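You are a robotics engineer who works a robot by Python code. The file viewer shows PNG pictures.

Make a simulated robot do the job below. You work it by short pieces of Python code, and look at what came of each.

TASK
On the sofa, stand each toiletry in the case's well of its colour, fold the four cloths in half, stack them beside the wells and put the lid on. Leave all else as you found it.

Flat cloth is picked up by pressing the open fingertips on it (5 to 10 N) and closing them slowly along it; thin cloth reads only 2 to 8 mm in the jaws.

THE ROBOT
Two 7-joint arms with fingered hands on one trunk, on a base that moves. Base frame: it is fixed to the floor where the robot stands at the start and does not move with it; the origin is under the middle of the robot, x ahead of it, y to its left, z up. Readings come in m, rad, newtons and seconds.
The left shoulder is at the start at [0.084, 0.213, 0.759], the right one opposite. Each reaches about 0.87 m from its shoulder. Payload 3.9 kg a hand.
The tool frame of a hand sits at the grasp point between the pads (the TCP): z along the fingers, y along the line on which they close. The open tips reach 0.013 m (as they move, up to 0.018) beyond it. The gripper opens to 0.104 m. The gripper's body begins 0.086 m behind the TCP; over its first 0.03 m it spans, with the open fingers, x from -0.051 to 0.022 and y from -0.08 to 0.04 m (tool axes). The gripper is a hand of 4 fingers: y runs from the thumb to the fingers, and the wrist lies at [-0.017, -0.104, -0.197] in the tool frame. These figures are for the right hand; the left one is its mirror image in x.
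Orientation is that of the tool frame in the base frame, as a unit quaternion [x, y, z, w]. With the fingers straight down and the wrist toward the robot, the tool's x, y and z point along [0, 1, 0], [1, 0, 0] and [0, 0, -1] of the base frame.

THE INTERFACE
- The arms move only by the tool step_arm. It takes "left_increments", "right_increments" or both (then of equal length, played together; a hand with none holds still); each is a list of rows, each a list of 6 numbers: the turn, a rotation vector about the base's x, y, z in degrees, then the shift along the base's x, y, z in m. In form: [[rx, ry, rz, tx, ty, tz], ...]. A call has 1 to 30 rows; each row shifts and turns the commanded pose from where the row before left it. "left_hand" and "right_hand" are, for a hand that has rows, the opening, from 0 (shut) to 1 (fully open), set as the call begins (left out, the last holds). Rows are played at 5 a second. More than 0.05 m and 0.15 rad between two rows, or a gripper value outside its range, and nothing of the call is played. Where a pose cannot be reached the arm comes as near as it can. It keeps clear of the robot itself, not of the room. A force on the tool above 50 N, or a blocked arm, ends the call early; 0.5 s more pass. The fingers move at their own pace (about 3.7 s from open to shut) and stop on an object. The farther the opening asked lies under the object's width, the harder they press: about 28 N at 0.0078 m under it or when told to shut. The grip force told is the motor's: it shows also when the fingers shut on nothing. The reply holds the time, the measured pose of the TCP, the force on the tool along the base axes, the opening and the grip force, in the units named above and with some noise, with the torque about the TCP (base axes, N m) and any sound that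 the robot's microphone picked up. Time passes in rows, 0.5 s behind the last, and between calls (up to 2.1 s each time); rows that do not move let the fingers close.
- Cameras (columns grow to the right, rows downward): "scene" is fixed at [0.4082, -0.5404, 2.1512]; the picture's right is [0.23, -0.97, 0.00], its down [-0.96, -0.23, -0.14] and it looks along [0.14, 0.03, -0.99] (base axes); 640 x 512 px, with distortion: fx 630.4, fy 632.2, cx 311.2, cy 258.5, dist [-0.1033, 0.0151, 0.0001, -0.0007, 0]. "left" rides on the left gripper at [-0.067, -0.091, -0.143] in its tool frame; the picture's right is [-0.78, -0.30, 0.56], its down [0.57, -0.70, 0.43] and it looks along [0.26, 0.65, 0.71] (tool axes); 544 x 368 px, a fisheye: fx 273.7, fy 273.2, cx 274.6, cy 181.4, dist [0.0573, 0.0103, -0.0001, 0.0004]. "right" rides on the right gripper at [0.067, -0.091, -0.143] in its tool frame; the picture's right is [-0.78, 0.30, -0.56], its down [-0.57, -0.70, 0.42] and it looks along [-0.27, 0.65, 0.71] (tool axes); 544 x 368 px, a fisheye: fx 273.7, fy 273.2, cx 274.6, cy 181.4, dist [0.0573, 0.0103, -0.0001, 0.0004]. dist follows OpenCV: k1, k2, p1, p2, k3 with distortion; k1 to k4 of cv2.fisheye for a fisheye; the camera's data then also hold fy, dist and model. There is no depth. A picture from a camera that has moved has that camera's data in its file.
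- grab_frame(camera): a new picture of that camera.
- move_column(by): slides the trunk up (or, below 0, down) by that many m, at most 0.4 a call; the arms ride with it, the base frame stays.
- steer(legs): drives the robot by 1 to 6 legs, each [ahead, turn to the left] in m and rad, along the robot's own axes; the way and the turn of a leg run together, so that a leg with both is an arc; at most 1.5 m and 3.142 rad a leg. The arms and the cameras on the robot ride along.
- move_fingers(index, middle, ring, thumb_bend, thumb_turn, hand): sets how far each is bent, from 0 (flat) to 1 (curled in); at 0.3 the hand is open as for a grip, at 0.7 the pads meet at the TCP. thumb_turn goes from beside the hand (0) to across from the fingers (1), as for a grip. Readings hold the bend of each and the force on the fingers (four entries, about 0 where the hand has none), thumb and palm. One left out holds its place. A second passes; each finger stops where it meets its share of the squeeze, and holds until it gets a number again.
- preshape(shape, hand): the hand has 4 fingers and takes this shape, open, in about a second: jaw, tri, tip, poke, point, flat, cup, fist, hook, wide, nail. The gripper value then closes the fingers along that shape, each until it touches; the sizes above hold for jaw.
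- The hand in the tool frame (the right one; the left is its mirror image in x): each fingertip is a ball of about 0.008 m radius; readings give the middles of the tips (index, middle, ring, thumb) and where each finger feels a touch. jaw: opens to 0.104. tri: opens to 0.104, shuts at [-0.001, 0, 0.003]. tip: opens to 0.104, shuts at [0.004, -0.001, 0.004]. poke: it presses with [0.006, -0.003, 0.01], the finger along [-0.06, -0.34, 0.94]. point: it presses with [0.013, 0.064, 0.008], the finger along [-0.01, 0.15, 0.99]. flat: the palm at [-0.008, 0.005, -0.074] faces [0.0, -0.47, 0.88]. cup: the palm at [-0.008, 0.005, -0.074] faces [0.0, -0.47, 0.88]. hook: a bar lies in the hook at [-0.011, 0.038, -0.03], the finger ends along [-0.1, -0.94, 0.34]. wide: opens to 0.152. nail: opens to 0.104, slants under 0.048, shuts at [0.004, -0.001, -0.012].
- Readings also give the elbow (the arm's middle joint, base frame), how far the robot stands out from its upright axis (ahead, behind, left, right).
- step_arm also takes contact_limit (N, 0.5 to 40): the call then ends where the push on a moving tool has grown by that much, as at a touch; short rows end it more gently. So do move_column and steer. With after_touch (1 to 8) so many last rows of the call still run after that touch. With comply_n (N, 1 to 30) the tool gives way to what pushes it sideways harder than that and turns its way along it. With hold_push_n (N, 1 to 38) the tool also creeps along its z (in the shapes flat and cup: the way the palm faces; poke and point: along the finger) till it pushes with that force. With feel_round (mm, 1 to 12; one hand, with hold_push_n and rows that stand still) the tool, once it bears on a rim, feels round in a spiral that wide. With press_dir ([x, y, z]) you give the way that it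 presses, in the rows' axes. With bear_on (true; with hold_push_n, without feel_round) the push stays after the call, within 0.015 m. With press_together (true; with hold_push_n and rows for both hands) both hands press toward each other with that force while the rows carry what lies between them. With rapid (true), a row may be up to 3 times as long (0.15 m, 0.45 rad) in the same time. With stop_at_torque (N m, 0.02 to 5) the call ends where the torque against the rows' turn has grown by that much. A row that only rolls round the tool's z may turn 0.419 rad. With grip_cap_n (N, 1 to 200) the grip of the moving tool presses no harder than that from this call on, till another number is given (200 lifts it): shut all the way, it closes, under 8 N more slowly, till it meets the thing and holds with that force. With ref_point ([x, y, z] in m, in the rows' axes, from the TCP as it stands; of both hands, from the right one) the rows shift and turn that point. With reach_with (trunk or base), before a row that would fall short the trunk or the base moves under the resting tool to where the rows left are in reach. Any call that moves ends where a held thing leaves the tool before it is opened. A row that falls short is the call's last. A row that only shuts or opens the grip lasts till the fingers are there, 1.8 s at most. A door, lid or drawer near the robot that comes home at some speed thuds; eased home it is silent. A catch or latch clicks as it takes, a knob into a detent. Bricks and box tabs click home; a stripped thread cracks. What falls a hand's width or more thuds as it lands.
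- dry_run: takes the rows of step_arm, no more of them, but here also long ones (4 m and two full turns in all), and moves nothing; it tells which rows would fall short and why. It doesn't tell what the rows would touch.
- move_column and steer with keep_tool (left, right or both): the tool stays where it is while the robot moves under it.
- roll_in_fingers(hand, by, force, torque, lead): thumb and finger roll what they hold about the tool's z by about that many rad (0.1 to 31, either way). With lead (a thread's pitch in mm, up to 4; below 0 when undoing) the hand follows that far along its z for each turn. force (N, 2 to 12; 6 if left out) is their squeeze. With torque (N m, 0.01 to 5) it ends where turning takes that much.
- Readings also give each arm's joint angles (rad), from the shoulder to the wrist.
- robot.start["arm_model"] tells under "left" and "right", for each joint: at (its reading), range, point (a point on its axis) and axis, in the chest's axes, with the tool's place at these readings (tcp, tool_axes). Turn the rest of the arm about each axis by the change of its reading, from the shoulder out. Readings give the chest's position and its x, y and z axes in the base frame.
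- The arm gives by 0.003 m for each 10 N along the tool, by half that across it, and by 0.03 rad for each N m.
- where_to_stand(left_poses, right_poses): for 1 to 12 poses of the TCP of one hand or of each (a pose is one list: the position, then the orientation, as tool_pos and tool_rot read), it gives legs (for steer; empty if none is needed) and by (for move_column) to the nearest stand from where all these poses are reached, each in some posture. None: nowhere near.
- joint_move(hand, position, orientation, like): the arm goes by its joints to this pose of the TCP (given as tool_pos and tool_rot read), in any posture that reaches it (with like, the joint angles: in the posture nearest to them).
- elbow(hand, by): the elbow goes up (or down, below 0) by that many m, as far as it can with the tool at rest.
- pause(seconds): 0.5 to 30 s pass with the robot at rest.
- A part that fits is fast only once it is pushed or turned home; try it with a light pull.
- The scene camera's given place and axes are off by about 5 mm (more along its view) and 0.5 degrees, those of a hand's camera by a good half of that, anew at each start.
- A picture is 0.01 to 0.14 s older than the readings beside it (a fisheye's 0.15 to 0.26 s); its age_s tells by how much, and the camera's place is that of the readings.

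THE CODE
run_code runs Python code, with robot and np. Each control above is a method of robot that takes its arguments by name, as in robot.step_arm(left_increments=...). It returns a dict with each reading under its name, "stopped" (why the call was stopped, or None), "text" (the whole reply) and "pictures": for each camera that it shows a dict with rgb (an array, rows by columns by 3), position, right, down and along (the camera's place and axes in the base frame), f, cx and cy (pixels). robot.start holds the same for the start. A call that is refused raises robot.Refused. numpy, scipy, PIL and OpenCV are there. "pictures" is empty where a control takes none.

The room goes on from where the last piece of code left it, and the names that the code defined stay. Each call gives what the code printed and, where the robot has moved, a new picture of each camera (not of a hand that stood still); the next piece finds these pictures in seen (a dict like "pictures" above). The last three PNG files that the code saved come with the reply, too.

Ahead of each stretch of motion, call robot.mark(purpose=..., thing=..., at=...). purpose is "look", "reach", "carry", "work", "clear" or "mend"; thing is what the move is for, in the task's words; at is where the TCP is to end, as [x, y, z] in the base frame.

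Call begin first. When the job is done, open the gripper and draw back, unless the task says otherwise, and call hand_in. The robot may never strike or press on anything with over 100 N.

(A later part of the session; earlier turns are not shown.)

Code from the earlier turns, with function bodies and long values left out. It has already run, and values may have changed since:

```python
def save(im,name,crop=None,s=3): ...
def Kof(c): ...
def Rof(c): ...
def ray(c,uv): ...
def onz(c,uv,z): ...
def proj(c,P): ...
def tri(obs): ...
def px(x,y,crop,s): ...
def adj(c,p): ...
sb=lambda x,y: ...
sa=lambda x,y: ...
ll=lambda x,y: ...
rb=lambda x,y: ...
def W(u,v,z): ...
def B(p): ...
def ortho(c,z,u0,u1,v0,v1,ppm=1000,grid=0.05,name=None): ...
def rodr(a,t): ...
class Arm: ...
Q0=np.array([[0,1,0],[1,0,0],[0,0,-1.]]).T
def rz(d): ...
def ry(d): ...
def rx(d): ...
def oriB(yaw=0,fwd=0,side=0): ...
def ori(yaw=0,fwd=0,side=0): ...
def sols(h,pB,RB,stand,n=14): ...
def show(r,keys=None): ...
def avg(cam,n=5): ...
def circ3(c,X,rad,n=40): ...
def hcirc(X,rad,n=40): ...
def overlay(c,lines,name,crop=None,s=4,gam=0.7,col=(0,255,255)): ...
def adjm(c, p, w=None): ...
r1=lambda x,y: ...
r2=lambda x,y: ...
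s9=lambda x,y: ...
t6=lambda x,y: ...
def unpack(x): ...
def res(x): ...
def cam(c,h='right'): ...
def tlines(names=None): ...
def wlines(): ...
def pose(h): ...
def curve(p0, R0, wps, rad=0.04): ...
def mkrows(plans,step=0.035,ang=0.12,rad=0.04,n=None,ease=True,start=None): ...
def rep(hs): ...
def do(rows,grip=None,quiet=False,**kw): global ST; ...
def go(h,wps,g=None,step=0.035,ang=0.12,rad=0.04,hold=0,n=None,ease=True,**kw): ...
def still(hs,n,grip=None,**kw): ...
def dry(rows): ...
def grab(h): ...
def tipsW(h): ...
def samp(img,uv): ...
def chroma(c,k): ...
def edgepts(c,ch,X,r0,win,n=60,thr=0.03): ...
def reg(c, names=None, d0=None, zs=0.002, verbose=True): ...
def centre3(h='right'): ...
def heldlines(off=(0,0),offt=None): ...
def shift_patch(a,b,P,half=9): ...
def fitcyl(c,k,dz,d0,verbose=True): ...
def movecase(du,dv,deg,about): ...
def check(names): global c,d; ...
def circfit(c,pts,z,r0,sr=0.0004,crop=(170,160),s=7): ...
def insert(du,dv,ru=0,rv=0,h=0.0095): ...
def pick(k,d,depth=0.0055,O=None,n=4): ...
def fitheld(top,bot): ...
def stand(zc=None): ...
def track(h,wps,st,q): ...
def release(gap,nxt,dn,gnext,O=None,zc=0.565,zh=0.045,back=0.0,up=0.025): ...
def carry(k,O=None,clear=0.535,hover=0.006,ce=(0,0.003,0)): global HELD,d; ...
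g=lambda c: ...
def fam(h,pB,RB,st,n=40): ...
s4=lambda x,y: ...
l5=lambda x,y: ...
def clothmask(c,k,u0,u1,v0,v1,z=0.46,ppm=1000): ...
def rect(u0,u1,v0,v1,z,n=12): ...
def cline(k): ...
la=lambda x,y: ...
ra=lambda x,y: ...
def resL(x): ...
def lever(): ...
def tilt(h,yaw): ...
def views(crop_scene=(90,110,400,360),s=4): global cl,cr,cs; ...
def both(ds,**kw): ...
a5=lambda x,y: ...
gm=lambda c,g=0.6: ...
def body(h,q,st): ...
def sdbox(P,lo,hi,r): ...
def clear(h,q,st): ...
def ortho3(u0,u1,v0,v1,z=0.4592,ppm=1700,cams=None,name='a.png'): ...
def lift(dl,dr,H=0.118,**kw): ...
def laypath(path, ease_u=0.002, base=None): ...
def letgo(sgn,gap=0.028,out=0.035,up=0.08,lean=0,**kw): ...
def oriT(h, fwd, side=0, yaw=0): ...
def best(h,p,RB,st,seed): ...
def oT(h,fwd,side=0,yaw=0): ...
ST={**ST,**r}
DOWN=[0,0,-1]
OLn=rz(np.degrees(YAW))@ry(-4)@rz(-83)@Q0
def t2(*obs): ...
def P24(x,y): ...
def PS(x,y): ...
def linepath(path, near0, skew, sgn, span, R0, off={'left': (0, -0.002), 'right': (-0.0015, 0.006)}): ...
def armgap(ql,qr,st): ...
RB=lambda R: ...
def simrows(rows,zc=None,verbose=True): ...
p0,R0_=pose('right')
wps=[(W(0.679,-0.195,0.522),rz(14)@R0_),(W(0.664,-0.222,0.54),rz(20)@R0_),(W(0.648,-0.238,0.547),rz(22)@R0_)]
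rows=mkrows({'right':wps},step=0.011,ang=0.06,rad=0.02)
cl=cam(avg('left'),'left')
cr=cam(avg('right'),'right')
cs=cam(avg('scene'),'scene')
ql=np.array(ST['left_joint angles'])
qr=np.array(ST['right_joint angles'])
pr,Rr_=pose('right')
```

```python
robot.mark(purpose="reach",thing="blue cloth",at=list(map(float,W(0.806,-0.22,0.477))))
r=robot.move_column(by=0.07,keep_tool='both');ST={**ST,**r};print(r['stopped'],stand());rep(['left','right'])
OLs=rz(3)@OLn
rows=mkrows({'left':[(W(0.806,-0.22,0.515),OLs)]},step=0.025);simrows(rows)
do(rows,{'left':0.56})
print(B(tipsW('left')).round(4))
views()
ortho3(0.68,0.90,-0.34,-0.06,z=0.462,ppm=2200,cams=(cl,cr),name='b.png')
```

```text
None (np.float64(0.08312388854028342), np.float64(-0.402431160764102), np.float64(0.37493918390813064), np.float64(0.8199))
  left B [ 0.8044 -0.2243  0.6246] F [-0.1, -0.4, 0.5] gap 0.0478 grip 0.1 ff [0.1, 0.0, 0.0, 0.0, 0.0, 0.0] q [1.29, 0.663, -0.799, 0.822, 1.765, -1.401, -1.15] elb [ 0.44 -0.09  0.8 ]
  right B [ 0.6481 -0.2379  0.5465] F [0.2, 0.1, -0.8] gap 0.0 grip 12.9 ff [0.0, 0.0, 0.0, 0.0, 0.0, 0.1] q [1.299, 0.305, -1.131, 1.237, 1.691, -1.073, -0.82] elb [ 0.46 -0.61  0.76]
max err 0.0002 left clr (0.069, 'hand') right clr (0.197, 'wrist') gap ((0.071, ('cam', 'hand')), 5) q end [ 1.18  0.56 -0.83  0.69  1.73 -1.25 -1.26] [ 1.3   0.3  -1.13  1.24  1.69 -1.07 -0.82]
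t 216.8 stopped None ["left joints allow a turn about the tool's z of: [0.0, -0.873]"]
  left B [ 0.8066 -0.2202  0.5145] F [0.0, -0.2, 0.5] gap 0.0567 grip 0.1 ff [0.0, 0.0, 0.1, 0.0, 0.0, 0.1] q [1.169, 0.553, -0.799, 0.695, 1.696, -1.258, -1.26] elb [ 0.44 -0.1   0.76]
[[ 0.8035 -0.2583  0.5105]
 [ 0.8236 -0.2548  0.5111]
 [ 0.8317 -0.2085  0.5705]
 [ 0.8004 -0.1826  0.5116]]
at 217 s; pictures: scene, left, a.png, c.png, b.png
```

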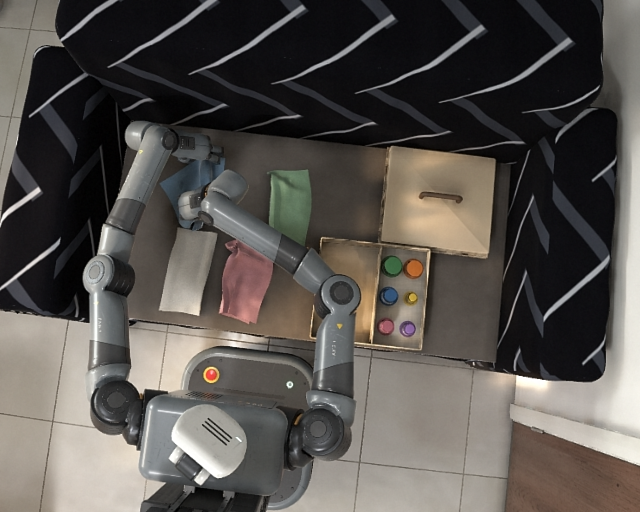

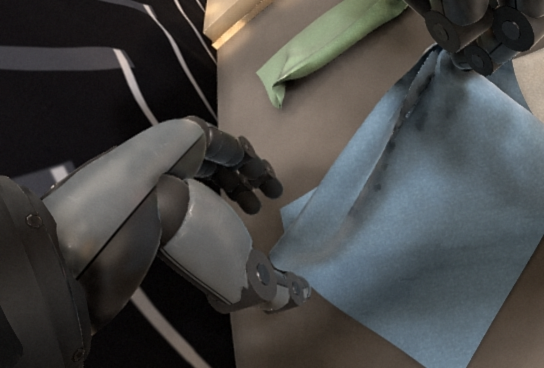

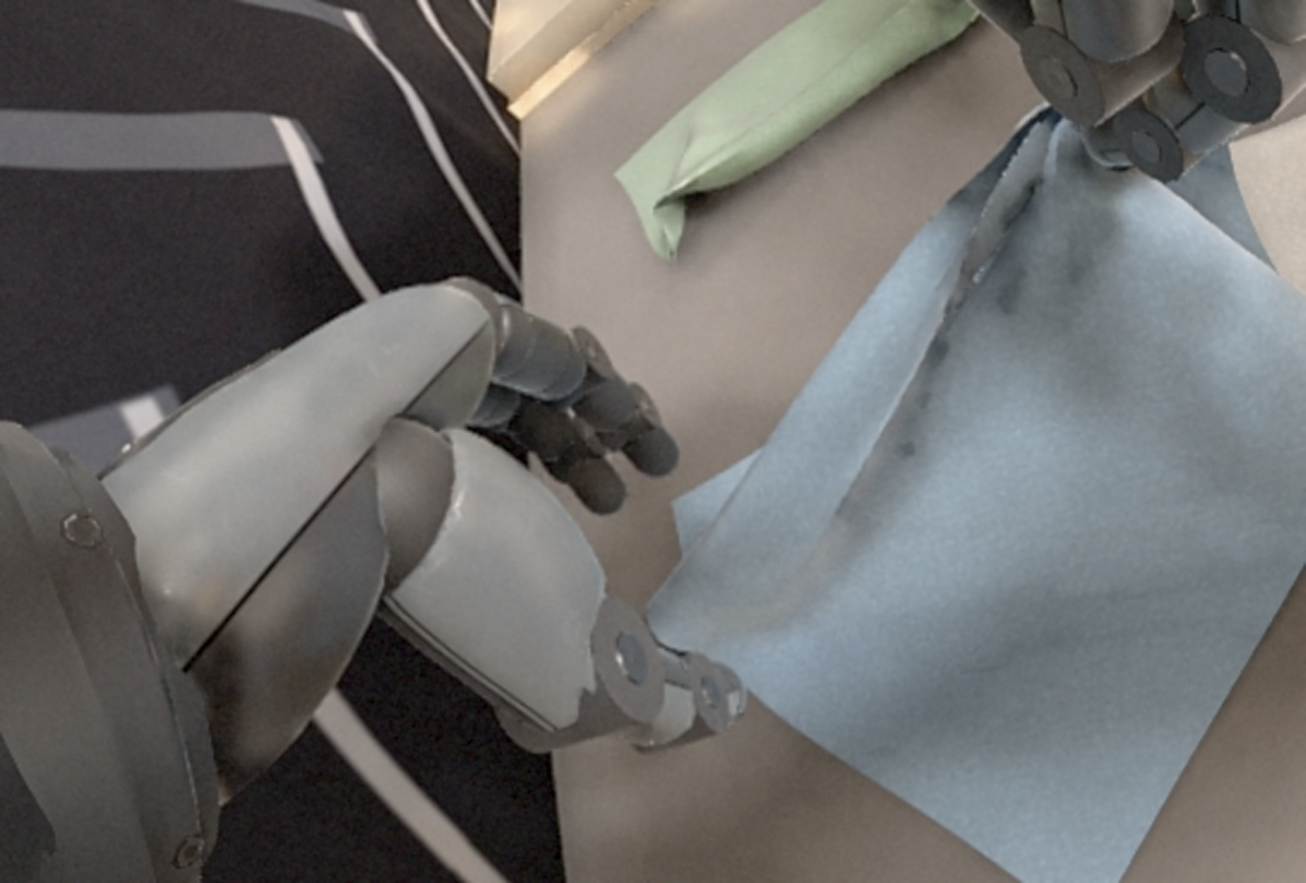

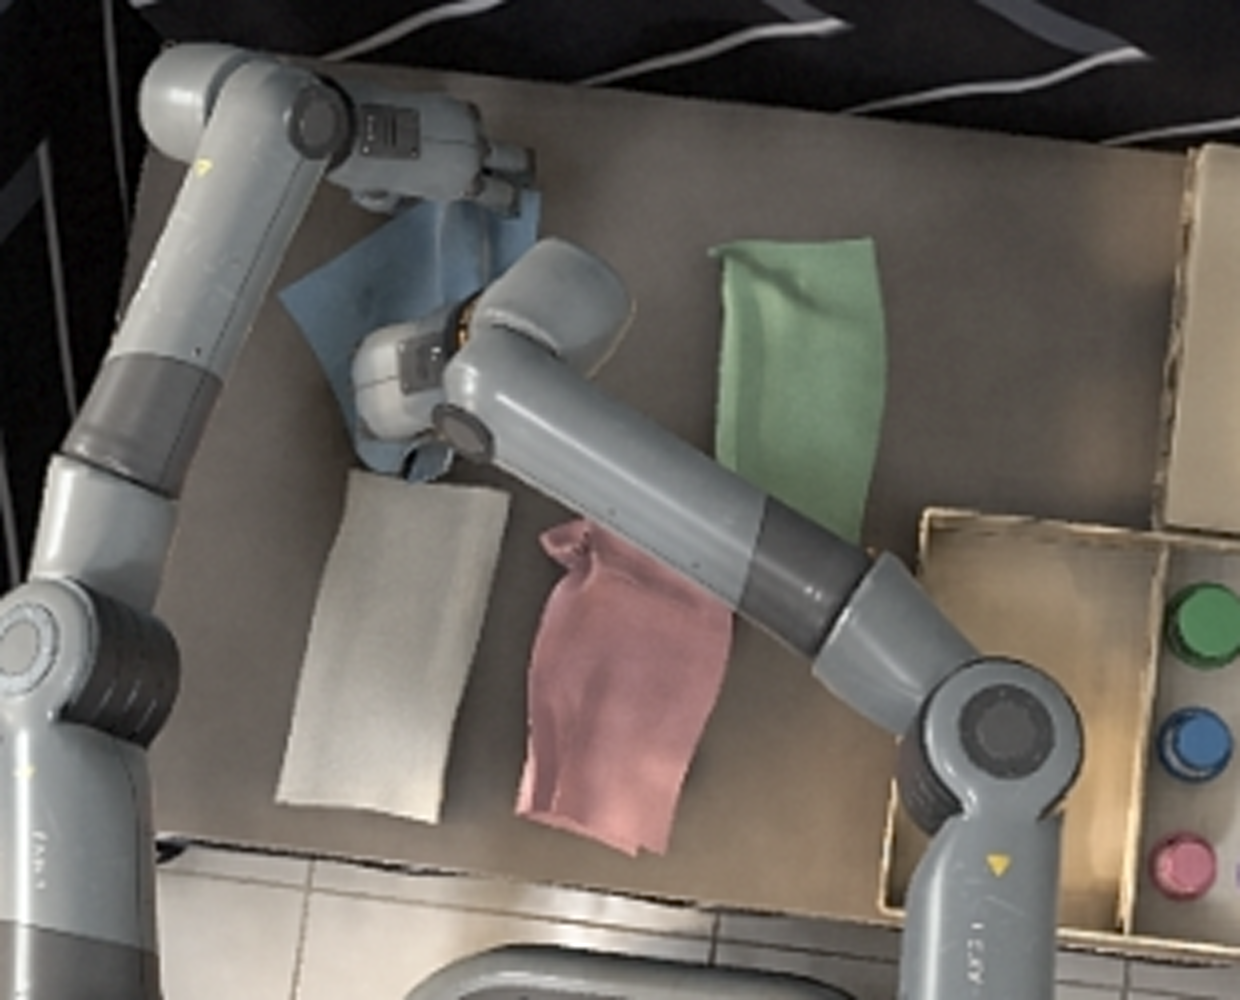

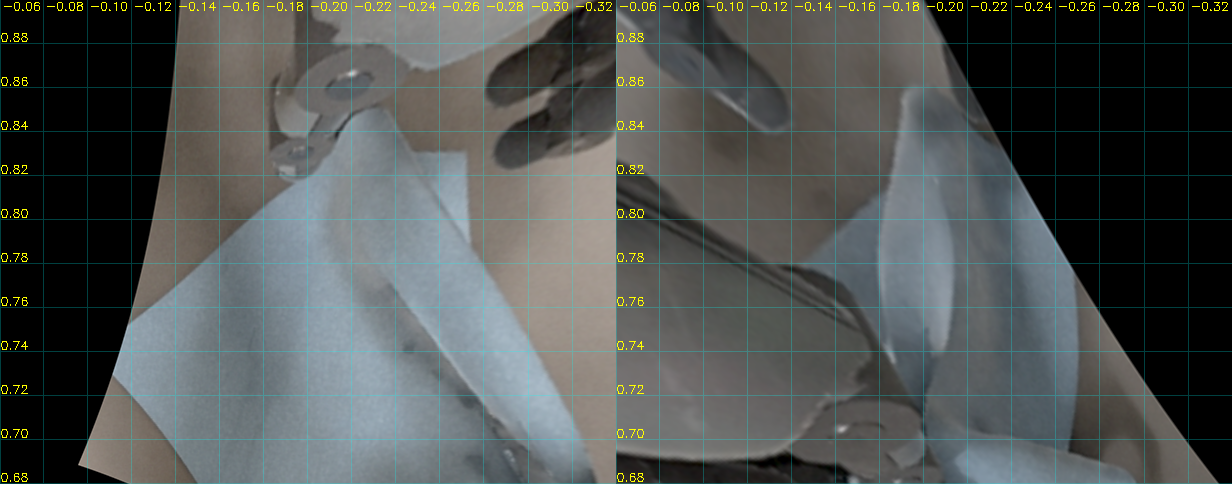

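```python
go('left',[(W(0.802,-0.222,0.495),OLs),(W(0.802,-0.222,0.479),OLs)],step=0.012,rad=0.01)
still(['left'],5,hold_push_n=5,press_dir=DOWN);lever()
robot.mark(purpose="mend",thing="blue cloth",at=list(map(float,W(0.802,-0.256,0.476))))
do({'left':[[0,0,0,*W(0,-0.003,0)]]*11},{'left':0.9},hold_push_n=5,press_dir=DOWN);lever()
print(B(tipsW('left')).round(4))
views()
ortho3(0.68,0.90,-0.34,-0.06,z=0.462,ppm=2200,cams=(cl,cs),name='c.png')
```

```text
t 218.3 stopped None ["left joints allow a turn about the tool's z of: [0.0, -0.524]"]
  left B [ 0.8017 -0.2219  0.4797] F [0.2, -0.5, 0.4] gap 0.057 grip 0.1 ff [0.0, 0.0, 0.1, 0.0, 0.1, 0.0] q [1.171, 0.492, -0.836, 0.572, 1.733, -1.222, -1.344] elb [ 0.44 -0.12  0.75]
t 219.5 stopped None ["left joints allow a turn about the tool's z of: [0.0, -0.524]"]
  left B [ 0.802  -0.2215  0.4754] F [-0.1, -0.5, 4.2] gap 0.0575 grip 0.2 ff [0.1, 0.1, 0.0, 0.0, 0.3, 0.0] q [1.183, 0.466, -0.824, 0.51, 1.737, -1.225, -1.381] elb [ 0.45 -0.13  0.75]
lever v,u,Fz {'left': (0.007, -0.016, 4.2), 'right': (-0.047, 0.038, -0.7)}
t 222.3 stopped None ["left joints allow a turn about the tool's z of: [0.0, -0.349]"]
  left B [ 0.8024 -0.2542  0.4748] F [0.2, 1.6, 5.2] gap 0.0886 grip 0.1 ff [0.0, 0.0, 0.0, 0.0, 0.1, 0.0] q [1.168, 0.45, -0.84, 0.595, 1.705, -1.183, -1.295] elb [ 0.44 -0.13  0.75]
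lever v,u,Fz {'left': (-0.007, -0.005, 5.2), 'right': (-0.02, 0.055, -0.7)}
[[ 0.8014 -0.31    0.4705]
 [ 0.8226 -0.3054  0.4727]
 [ 0.8279 -0.242   0.5305]
 [ 0.7932 -0.2014  0.4725]]
at 222 s; pictures: scene, left, a.png, b.png, c.png
```

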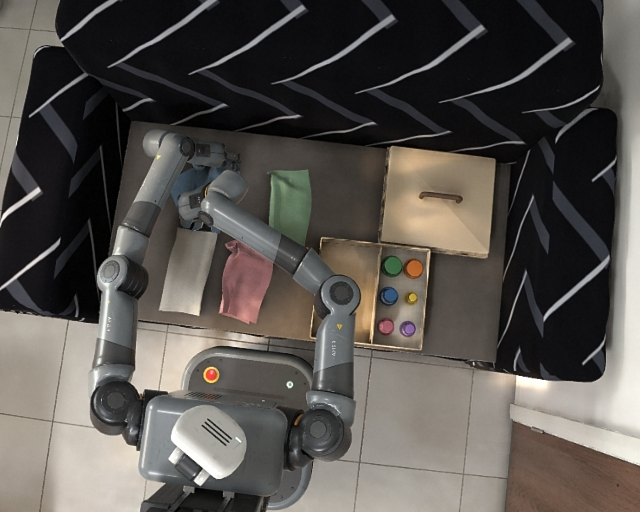

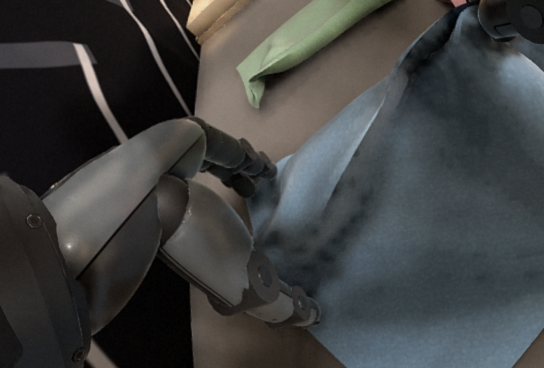

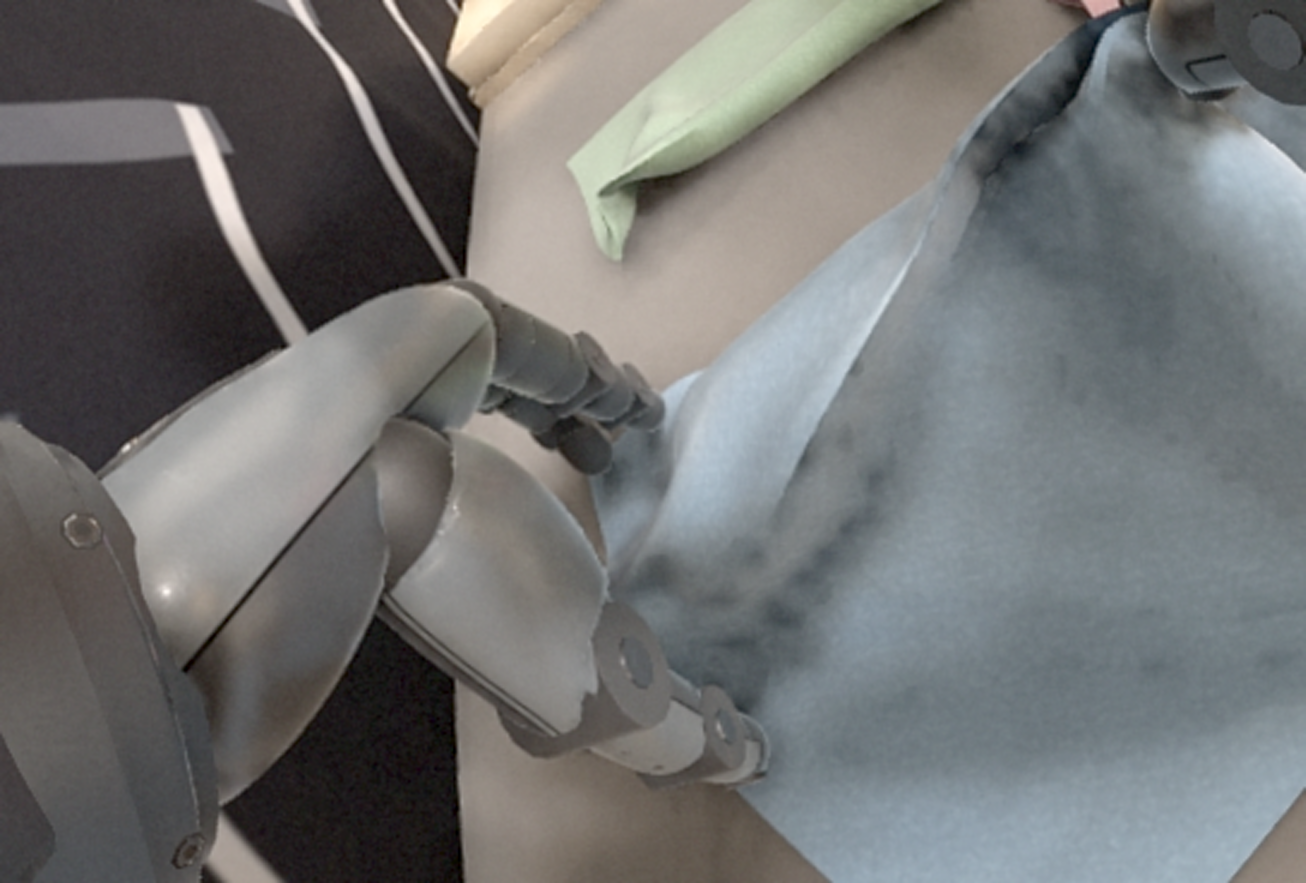

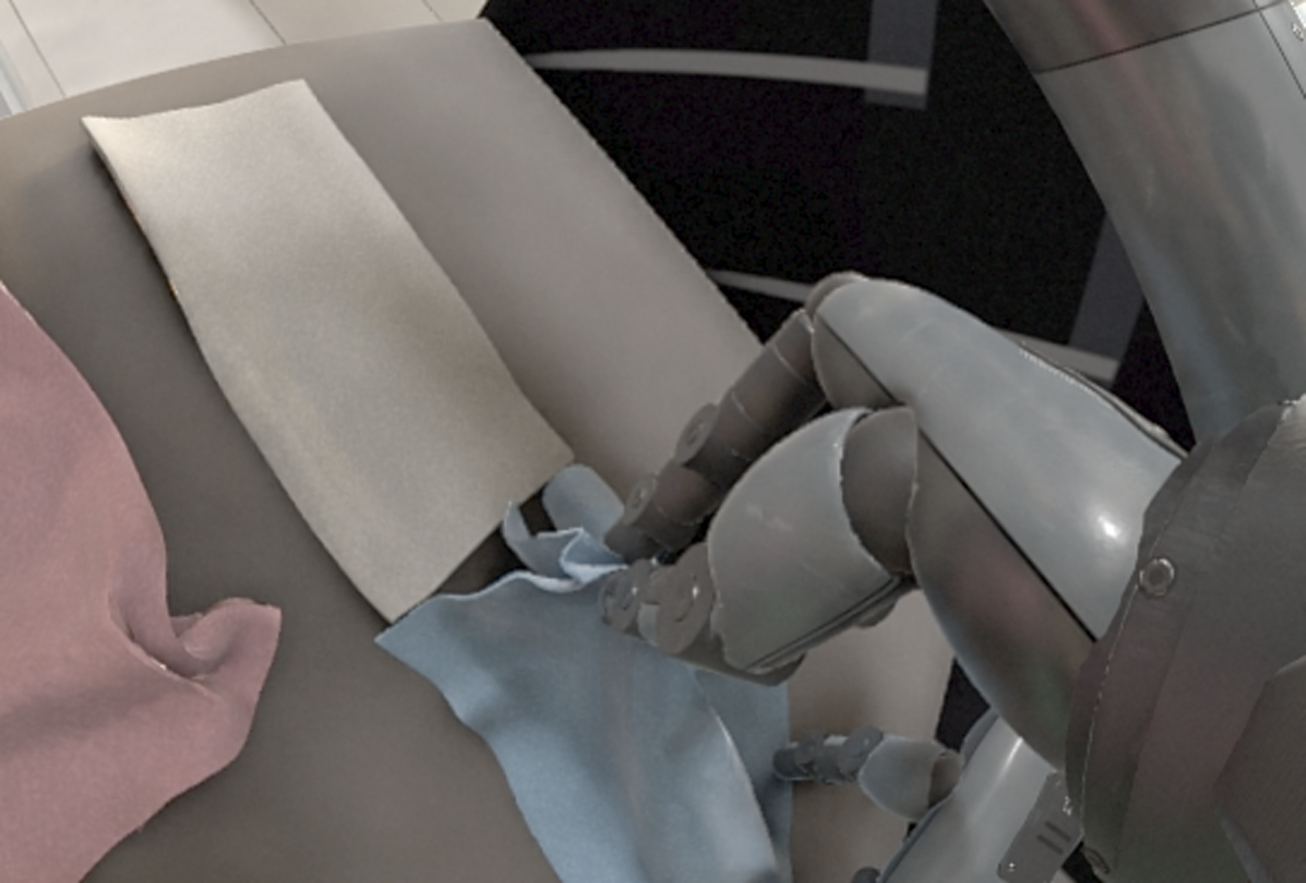

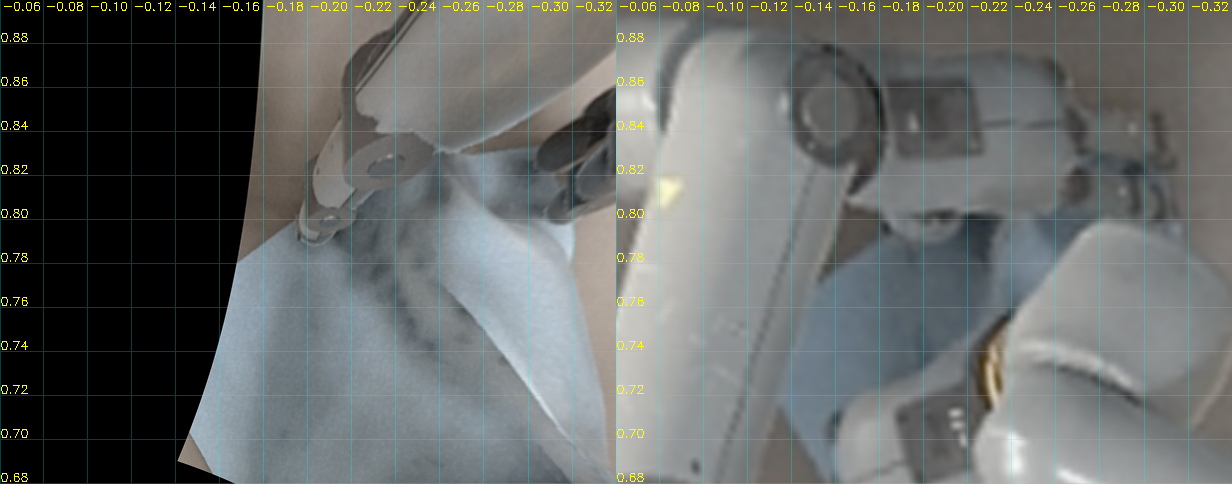

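```python
OLp=rz(12)@OLn
robot.mark(purpose="reach",thing="blue cloth",at=list(map(float,W(0.797,-0.221,0.476))))
do({'left':[[0,0,0,0,0,z] for z in(0.005,0.01,0.012)]},quiet=True)
rows=mkrows({'left':[(W(0.798,-0.222,0.512),OLp)]},step=0.012,ang=0.05);simrows(rows)
do(rows,{'left':0.47})
print(B(tipsW('left')).round(4))
views()
ortho3(0.68,0.90,-0.34,-0.06,z=0.462,ppm=2200,cams=(cl,cs),name='c.png')
```

```text
max err 0.0002 left clr (0.032, 'upper') right clr (0.196, 'wrist') gap ((0.038, ('cam', 'hand')), 0) q end [ 1.06  0.68 -0.84  1.    1.65 -1.11 -0.97] [ 1.3   0.3  -1.13  1.24  1.69 -1.07 -0.82]
t 224.9 stopped None ["left joints allow a turn about the tool's z of: [0.175, -0.698]"]
  left B [ 0.798  -0.2221  0.5123] F [0.2, -0.1, 0.4] gap 0.0481 grip 0.1 ff [0.0, 0.1, 0.1, 0.1, 0.1, 0.0] q [1.058, 0.681, -0.833, 1.0, 1.641, -1.117, -0.967] elb [ 0.42 -0.06  0.74]
[[ 0.7994 -0.2549  0.508 ]
 [ 0.8186 -0.2486  0.509 ]
 [ 0.8211 -0.2063  0.5681]
 [ 0.7862 -0.191   0.5081]]
at 225 s; pictures: scene, left, a.png, b.png, c.png
```

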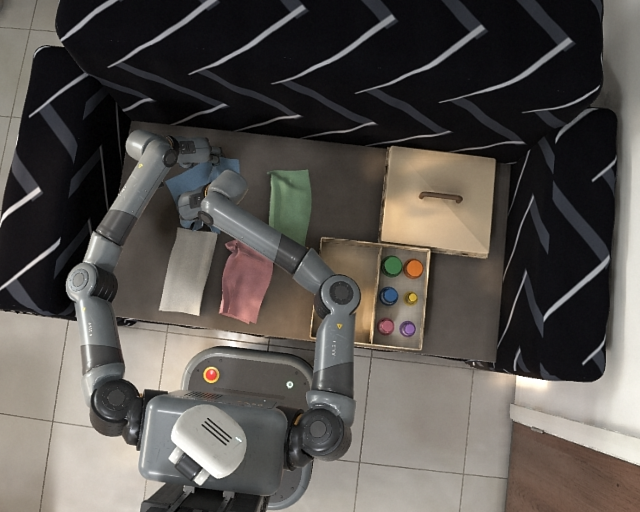

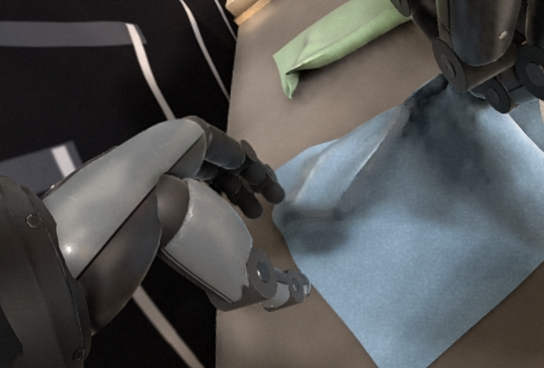

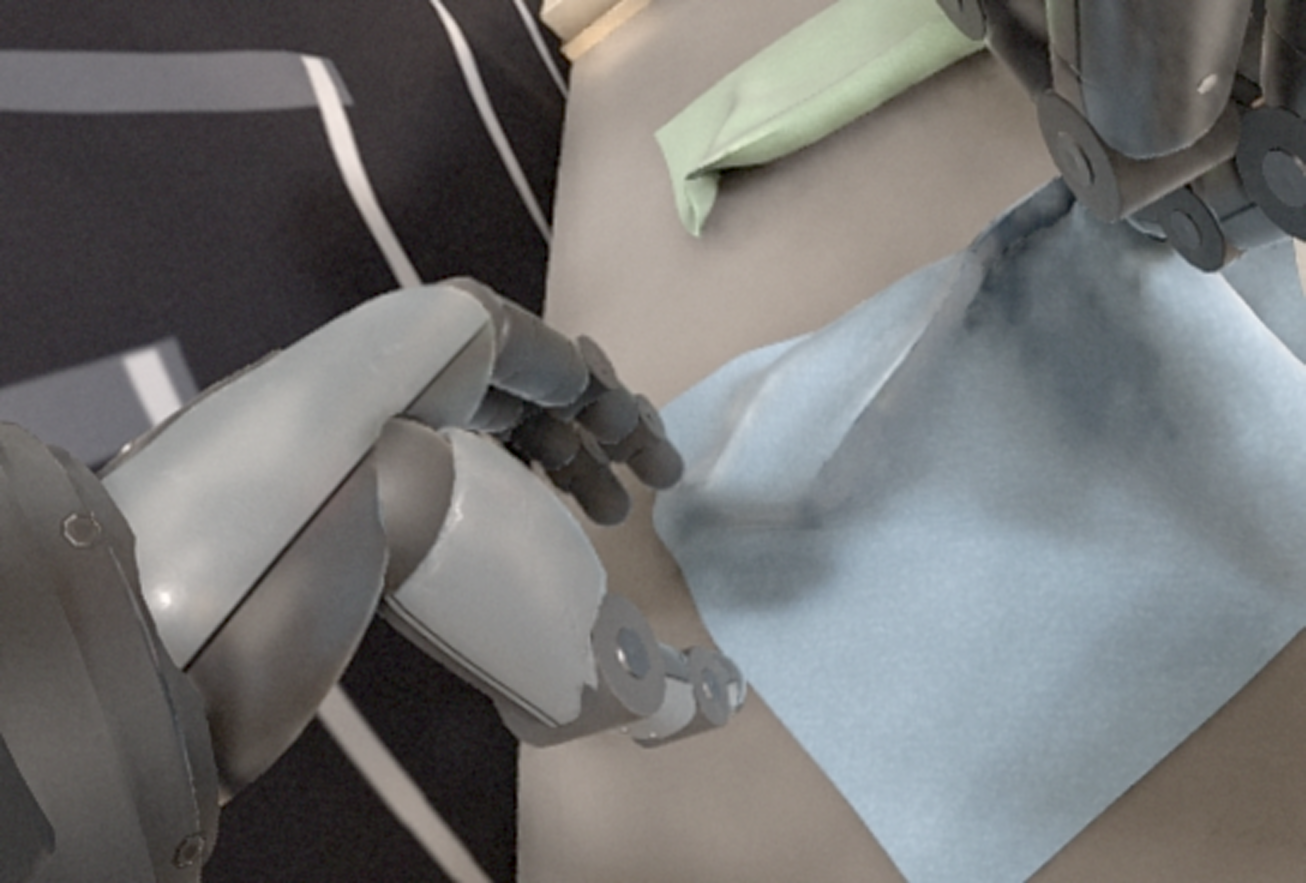

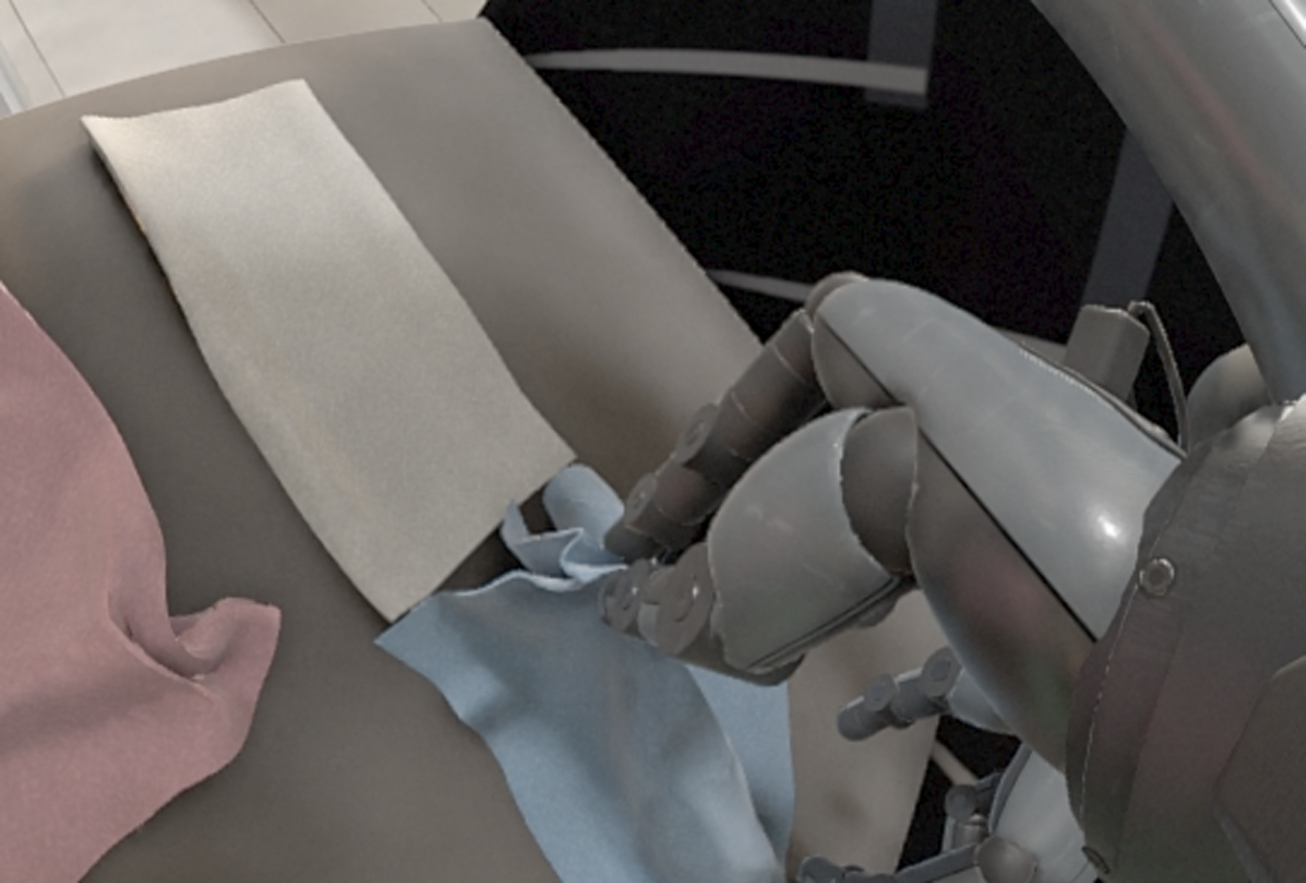

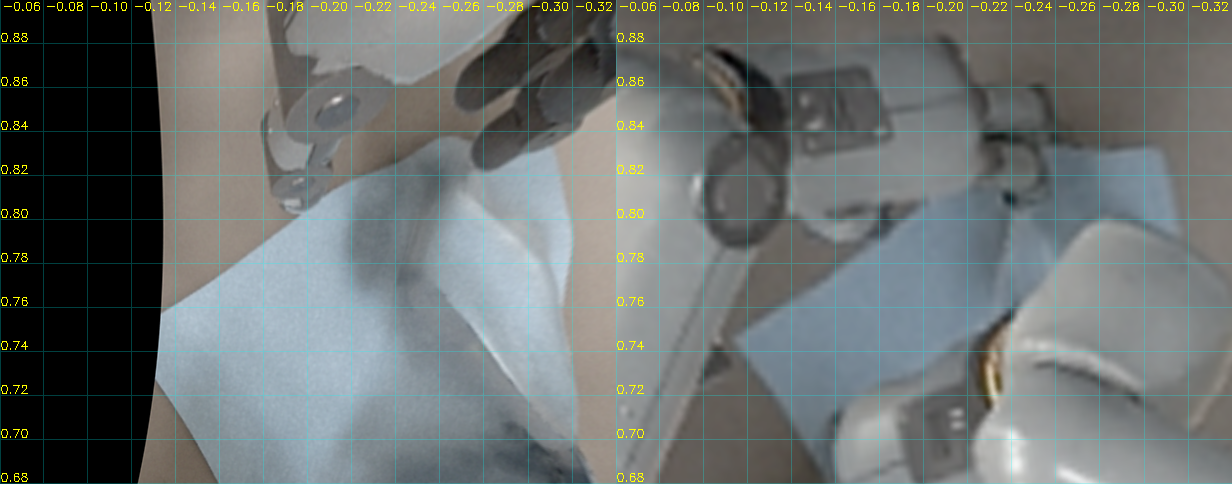

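```python
ql=np.array(ST['left_joint angles']);qr=np.array(ST['right_joint angles']);pr,Rr_=pose('right')
for zc in(0.82,0.88,0.90,0.92):
  st=stand(zc);q_r,e_r,_=best('right',B(pr),RB(Rr_),st,qr)
  for p,sk in[((0.798,-0.222,0.512),12),((0.795,-0.221,0.477),25),((0.795,-0.221,0.55),25),((0.80,-0.235,0.60),10)]:
    q,e,el=best('left',p,rz(sk)@ry(-4)@rz(-83)@Q0,st,ql)
    print(zc,p,sk,round(float(np.ravel(e)[0]),4),round(float(np.ravel(e_r)[0]),4),round(q[3],2),round(q_r[3],2),el.round(2),clear('left',q,st),armgap(q,q_r,st))
print('case')
for zc in(0.88,0.92,0.96,1.0):
  st=stand(zc)
  for v,z,lean in[(-0.56,0.62,0),(-0.585,0.57,6),(-0.63,0.52,12),(-0.67,0.49,15)]:
    o=[]
    for f in(0,-6):
        q_r,e_r,_=best('right',(0.412,v,z),rx(lean)@ry(-f)@rz(90)@Q0,st,qr);o.append((f,round(float(np.ravel(e_r)[0]),4),round(q_r[3],2),round(q_r[5],2)))
    q,e,el=best('left',(0.59,v,z),rx(lean)@ry(-2)@rz(-87)@Q0,st,ql)
    print(zc,v,z,o,round(float(np.ravel(e)[0]),4),round(q[3],2),armgap(q,q_r,st))
```

```text
0.82 (0.798, -0.222, 0.512) 12 0.0 0.0 1.0 1.24 [ 0.42 -0.06  0.74] (0.032, 'upper') (0.047, ('cam', 'hand'))
0.82 (0.795, -0.221, 0.477) 25 0.0 0.0 1.15 1.24 [ 0.4  -0.04  0.72] (0.012, 'upper') (0.017, ('cam', 'hand'))
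0.82 (0.795, -0.221, 0.55) 25 0.0 0.0 1.26 1.24 [ 0.4  -0.03  0.75] (0.001, 'upper') (0.039, ('cam', 'hand'))
0.82 (0.8, -0.235, 0.6) 10 0.0 0.0 1.07 1.24 [ 0.43 -0.06  0.78] (0.039, 'upper') (0.079, ('hand', 'hand'))
0.88 (0.798, -0.222, 0.512) 12 0.0001 0.0002 0.83 1.14 [ 0.42 -0.09  0.78] (0.068, 'upper') (0.047, ('cam', 'hand'))
0.88 (0.795, -0.221, 0.477) 25 0.0001 0.0002 0.98 1.14 [ 0.41 -0.07  0.76] (0.043, 'upper') (0.017, ('cam', 'hand'))
0.88 (0.795, -0.221, 0.55) 25 0.0 0.0002 1.17 1.14 [ 0.4  -0.04  0.79] (0.031, 'upper') (0.04, ('cam', 'hand'))
0.88 (0.8, -0.235, 0.6) 10 0.0001 0.0002 1.01 1.14 [ 0.43 -0.07  0.81] (0.067, 'upper') (0.079, ('hand', 'hand'))
0.9 (0.798, -0.222, 0.512) 12 0.0003 0.0 0.74 1.09 [ 0.43 -0.1   0.8 ] (0.079, 'hand') (0.047, ('cam', 'hand'))
0.9 (0.795, -0.221, 0.477) 25 0.0002 0.0 0.9 1.09 [ 0.41 -0.08  0.78] (0.059, 'upper') (0.017, ('cam', 'hand'))
0.9 (0.795, -0.221, 0.55) 25 0.0 0.0 1.13 1.09 [ 0.4  -0.05  0.8 ] (0.043, 'upper') (0.04, ('cam', 'hand'))
0.9 (0.8, -0.235, 0.6) 10 0.0 0.0 0.97 1.09 [ 0.43 -0.07  0.83] (0.076, 'hand') (0.079, ('hand', 'hand'))
0.92 (0.798, -0.222, 0.512) 12 0.0001 0.0001 0.6 1.04 [ 0.43 -0.12  0.82] (0.079, 'hand') (0.047, ('cam', 'hand'))
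0.92 (0.795, -0.221, 0.477) 25 0.0001 0.0001 0.8 1.04 [ 0.41 -0.09  0.79] (0.08, 'upper') (0.017, ('cam', 'hand'))
0.92 (0.795, -0.221, 0.55) 25 0.0 0.0001 1.08 1.04 [ 0.4  -0.05  0.81] (0.057, 'upper') (0.04, ('cam', 'hand'))
0.92 (0.8, -0.235, 0.6) 10 0.0001 0.0001 0.93 1.04 [ 0.43 -0.08  0.84] (0.076, 'hand') (0.079, ('hand', 'hand'))
case
0.88 -0.56 0.62 [(0, 0.0213, np.float64(2.5), np.float64(-2.0)), (-6, 0.0127, np.float64(2.5), np.float64(-2.0))] 0.0 1.68 (0.089, ('cam', 'hand'))
0.88 -0.585 0.57 [(0, 0.0003, np.float64(2.5), np.float64(-0.63)), (-6, 0.0002, np.float64(2.44), np.float64(-0.73))] 0.0001 1.5 (0.091, ('cam', 'hand'))
0.88 -0.63 0.52 [(0, 0.0001, np.float64(2.27), np.float64(-0.66)), (-6, 0.0, np.float64(2.21), np.float64(-0.79))] 0.0 1.14 (0.087, ('wrist', 'wrist'))
0.88 -0.67 0.49 [(0, 0.0, np.float64(2.08), np.float64(-0.78)), (-6, 0.0001, np.float64(2.03), np.float64(-0.89))] 0.0002 0.67 (0.074, ('wrist', 'wrist'))
0.92 -0.56 0.62 [(0, 0.0248, np.float64(2.5), np.float64(-2.0)), (-6, 0.0003, np.float64(2.5), np.float64(-1.01))] 0.0 1.64 (0.091, ('cam', 'hand'))
0.92 -0.585 0.57 [(0, 0.0, np.float64(2.45), np.float64(-0.56)), (-6, 0.0001, np.float64(2.38), np.float64(-0.69))] 0.0001 1.43 (0.091, ('cam', 'hand'))
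0.92 -0.63 0.52 [(0, 0.0001, np.float64(2.19), np.float64(-0.64)), (-6, 0.0, np.float64(2.13), np.float64(-0.76))] 0.0 1.04 (0.084, ('wrist', 'wrist'))
0.92 -0.67 0.49 [(0, 0.0, np.float64(1.99), np.float64(-0.77)), (-6, 0.0, np.float64(1.94), np.float64(-0.88))] 0.0048 0.46 (0.071, ('wrist', 'wrist'))
0.96 -0.56 0.62 [(0, 0.0003, np.float64(2.5), np.float64(-1.04)), (-6, 0.0, np.float64(2.47), np.float64(-0.72))] 0.0 1.58 (0.091, ('cam', 'hand'))
0.96 -0.585 0.57 [(0, 0.0003, np.float64(2.38), np.float64(-0.53)), (-6, 0.0, np.float64(2.3), np.float64(-0.66))] 0.0001 1.35 (0.091, ('cam', 'hand'))
0.96 -0.63 0.52 [(0, 0.0, np.float64(2.1), np.float64(-0.63)), (-6, 0.0, np.float64(2.04), np.float64(-0.75))] 0.0001 0.89 (0.08, ('wrist', 'wrist'))
0.96 -0.67 0.49 [(0, 0.0002, np.float64(1.88), np.float64(-0.78)), (-6, 0.0, np.float64(1.83), np.float64(-0.88))] 0.0177 0.47 (0.077, ('wrist', 'wrist'))
1.0 -0.56 0.62 [(0, 0.0001, np.float64(2.46), np.float64(-0.57)), (-6, 0.0, np.float64(2.4), np.float64(-0.67))] 0.0 1.5 (0.091, ('cam', 'hand'))
1.0 -0.585 0.57 [(0, 0.0002, np.float64(2.28), np.float64(-0.5)), (-6, 0.0, np.float64(2.21), np.float64(-0.63))] 0.0001 1.24 (0.091, ('cam', 'hand'))
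1.0 -0.63 0.52 [(0, 0.0, np.float64(1.99), np.float64(-0.63)), (-6, 0.0, np.float64(1.93), np.float64(-0.75))] 0.0002 0.65 (0.074, ('wrist', 'wrist'))
1.0 -0.67 0.49 [(0, 0.0002, np.float64(1.76), np.float64(-0.79)), (-6, 0.0, np.float64(1.7), np.float64(-0.89))] 0.102 0.65 (0.077, ('hand', 'hand'))
at 225 s; pictures: none, as the robot has not moved
```

```python
r=robot.move_column(by=0.09,keep_tool='both');ST={**ST,**r};print(r['stopped'],stand());rep(['left','right'])
OLp=rz(21)@OLn;pr,Rr_=pose('right')
pl={'left':[(W(0.7955,-0.2215,0.497),OLp),(W(0.7955,-0.2215,0.48),OLp)],'right':[(pr+W(0.002,-0.014,-0.002),rz(-5)@Rr_)]}
rows=mkrows(pl,step=0.01,ang=0.05,rad=0.01);simrows(rows);dry(rows)
do(rows)
print(B(tipsW('left')).round(4))
views()
```

```text
None (np.float64(0.08356474866815478), np.float64(-0.4020767001207955), np.float64(0.37493918390813064), np.float64(0.9087))
  left B [ 0.7982 -0.2219  0.512 ] F [0.5, -0.3, 0.6] gap 0.0489 grip 0.1 ff [0.0, 0.1, 0.0, 0.0, 0.1, 0.0] q [1.047, 0.508, -0.857, 0.684, 1.677, -1.033, -1.196] elb [ 0.43 -0.11  0.81]
  right B [ 0.6477 -0.2377  0.5454] F [0.1, -0.2, -0.4] gap 0.0 grip 13.1 ff [0.0, 0.0, 0.0, 0.0, 0.0, 0.0] q [1.199, 0.201, -1.19, 1.072, 1.662, -0.983, -0.96] elb [ 0.44 -0.59  0.82]
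max err 0.0003 left clr (0.072, 'upper') right clr (0.196, 'wrist') gap ((0.033, ('cam', 'hand')), 3) q end [ 0.97  0.53 -0.9   0.78  1.61 -0.88 -1.  ] [ 1.17  0.27 -1.22  1.18  1.61 -0.92 -0.83]
every row is in reach
left fingertips at the last pose, as now bent (base frame): [[0.825, -0.166, 0.476], [0.842, -0.155, 0.478], [0.832, -0.113, 0.537], [0.796, -0.107, 0.477]]
right fingertips at the last pose, as now bent (base frame): [[0.667, -0.181, 0.54], [0.685, -0.178, 0.543], [0.699, -0.179, 0.612], [0.678, -0.194, 0.542]]
t 228.4 stopped None ["left joints allow a turn about the tool's z of: [0.0, -0.349]", "right joints allow a turn about the tool's z of: [2.094, -0.524]"]
  left B [ 0.7951 -0.2218  0.4803] F [0.5, 0.0, 0.4] gap 0.0489 grip 0.1 ff [0.0, 0.0, 0.0, 0.0, 0.0, 0.1] q [0.969, 0.525, -0.888, 0.778, 1.6, -0.887, -1.004] elb [ 0.42 -0.1   0.79]
  right B [ 0.6508 -0.2519  0.5444] F [0.0, 0.3, -0.5] gap 0.0 grip 12.6 ff [0.0, 0.0, 0.0, 0.1, 0.1, 0.0] q [1.173, 0.272, -1.21, 1.175, 1.607, -0.927, -0.833] elb [ 0.44 -0.62  0.81]
[[ 0.8013 -0.2544  0.4754]
 [ 0.8195 -0.2449  0.477 ]
 [ 0.8157 -0.2026  0.5361]
 [ 0.7795 -0.1931  0.4776]]
at 229 s; pictures: scene, right, left, a.png, b.png, c.png
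```

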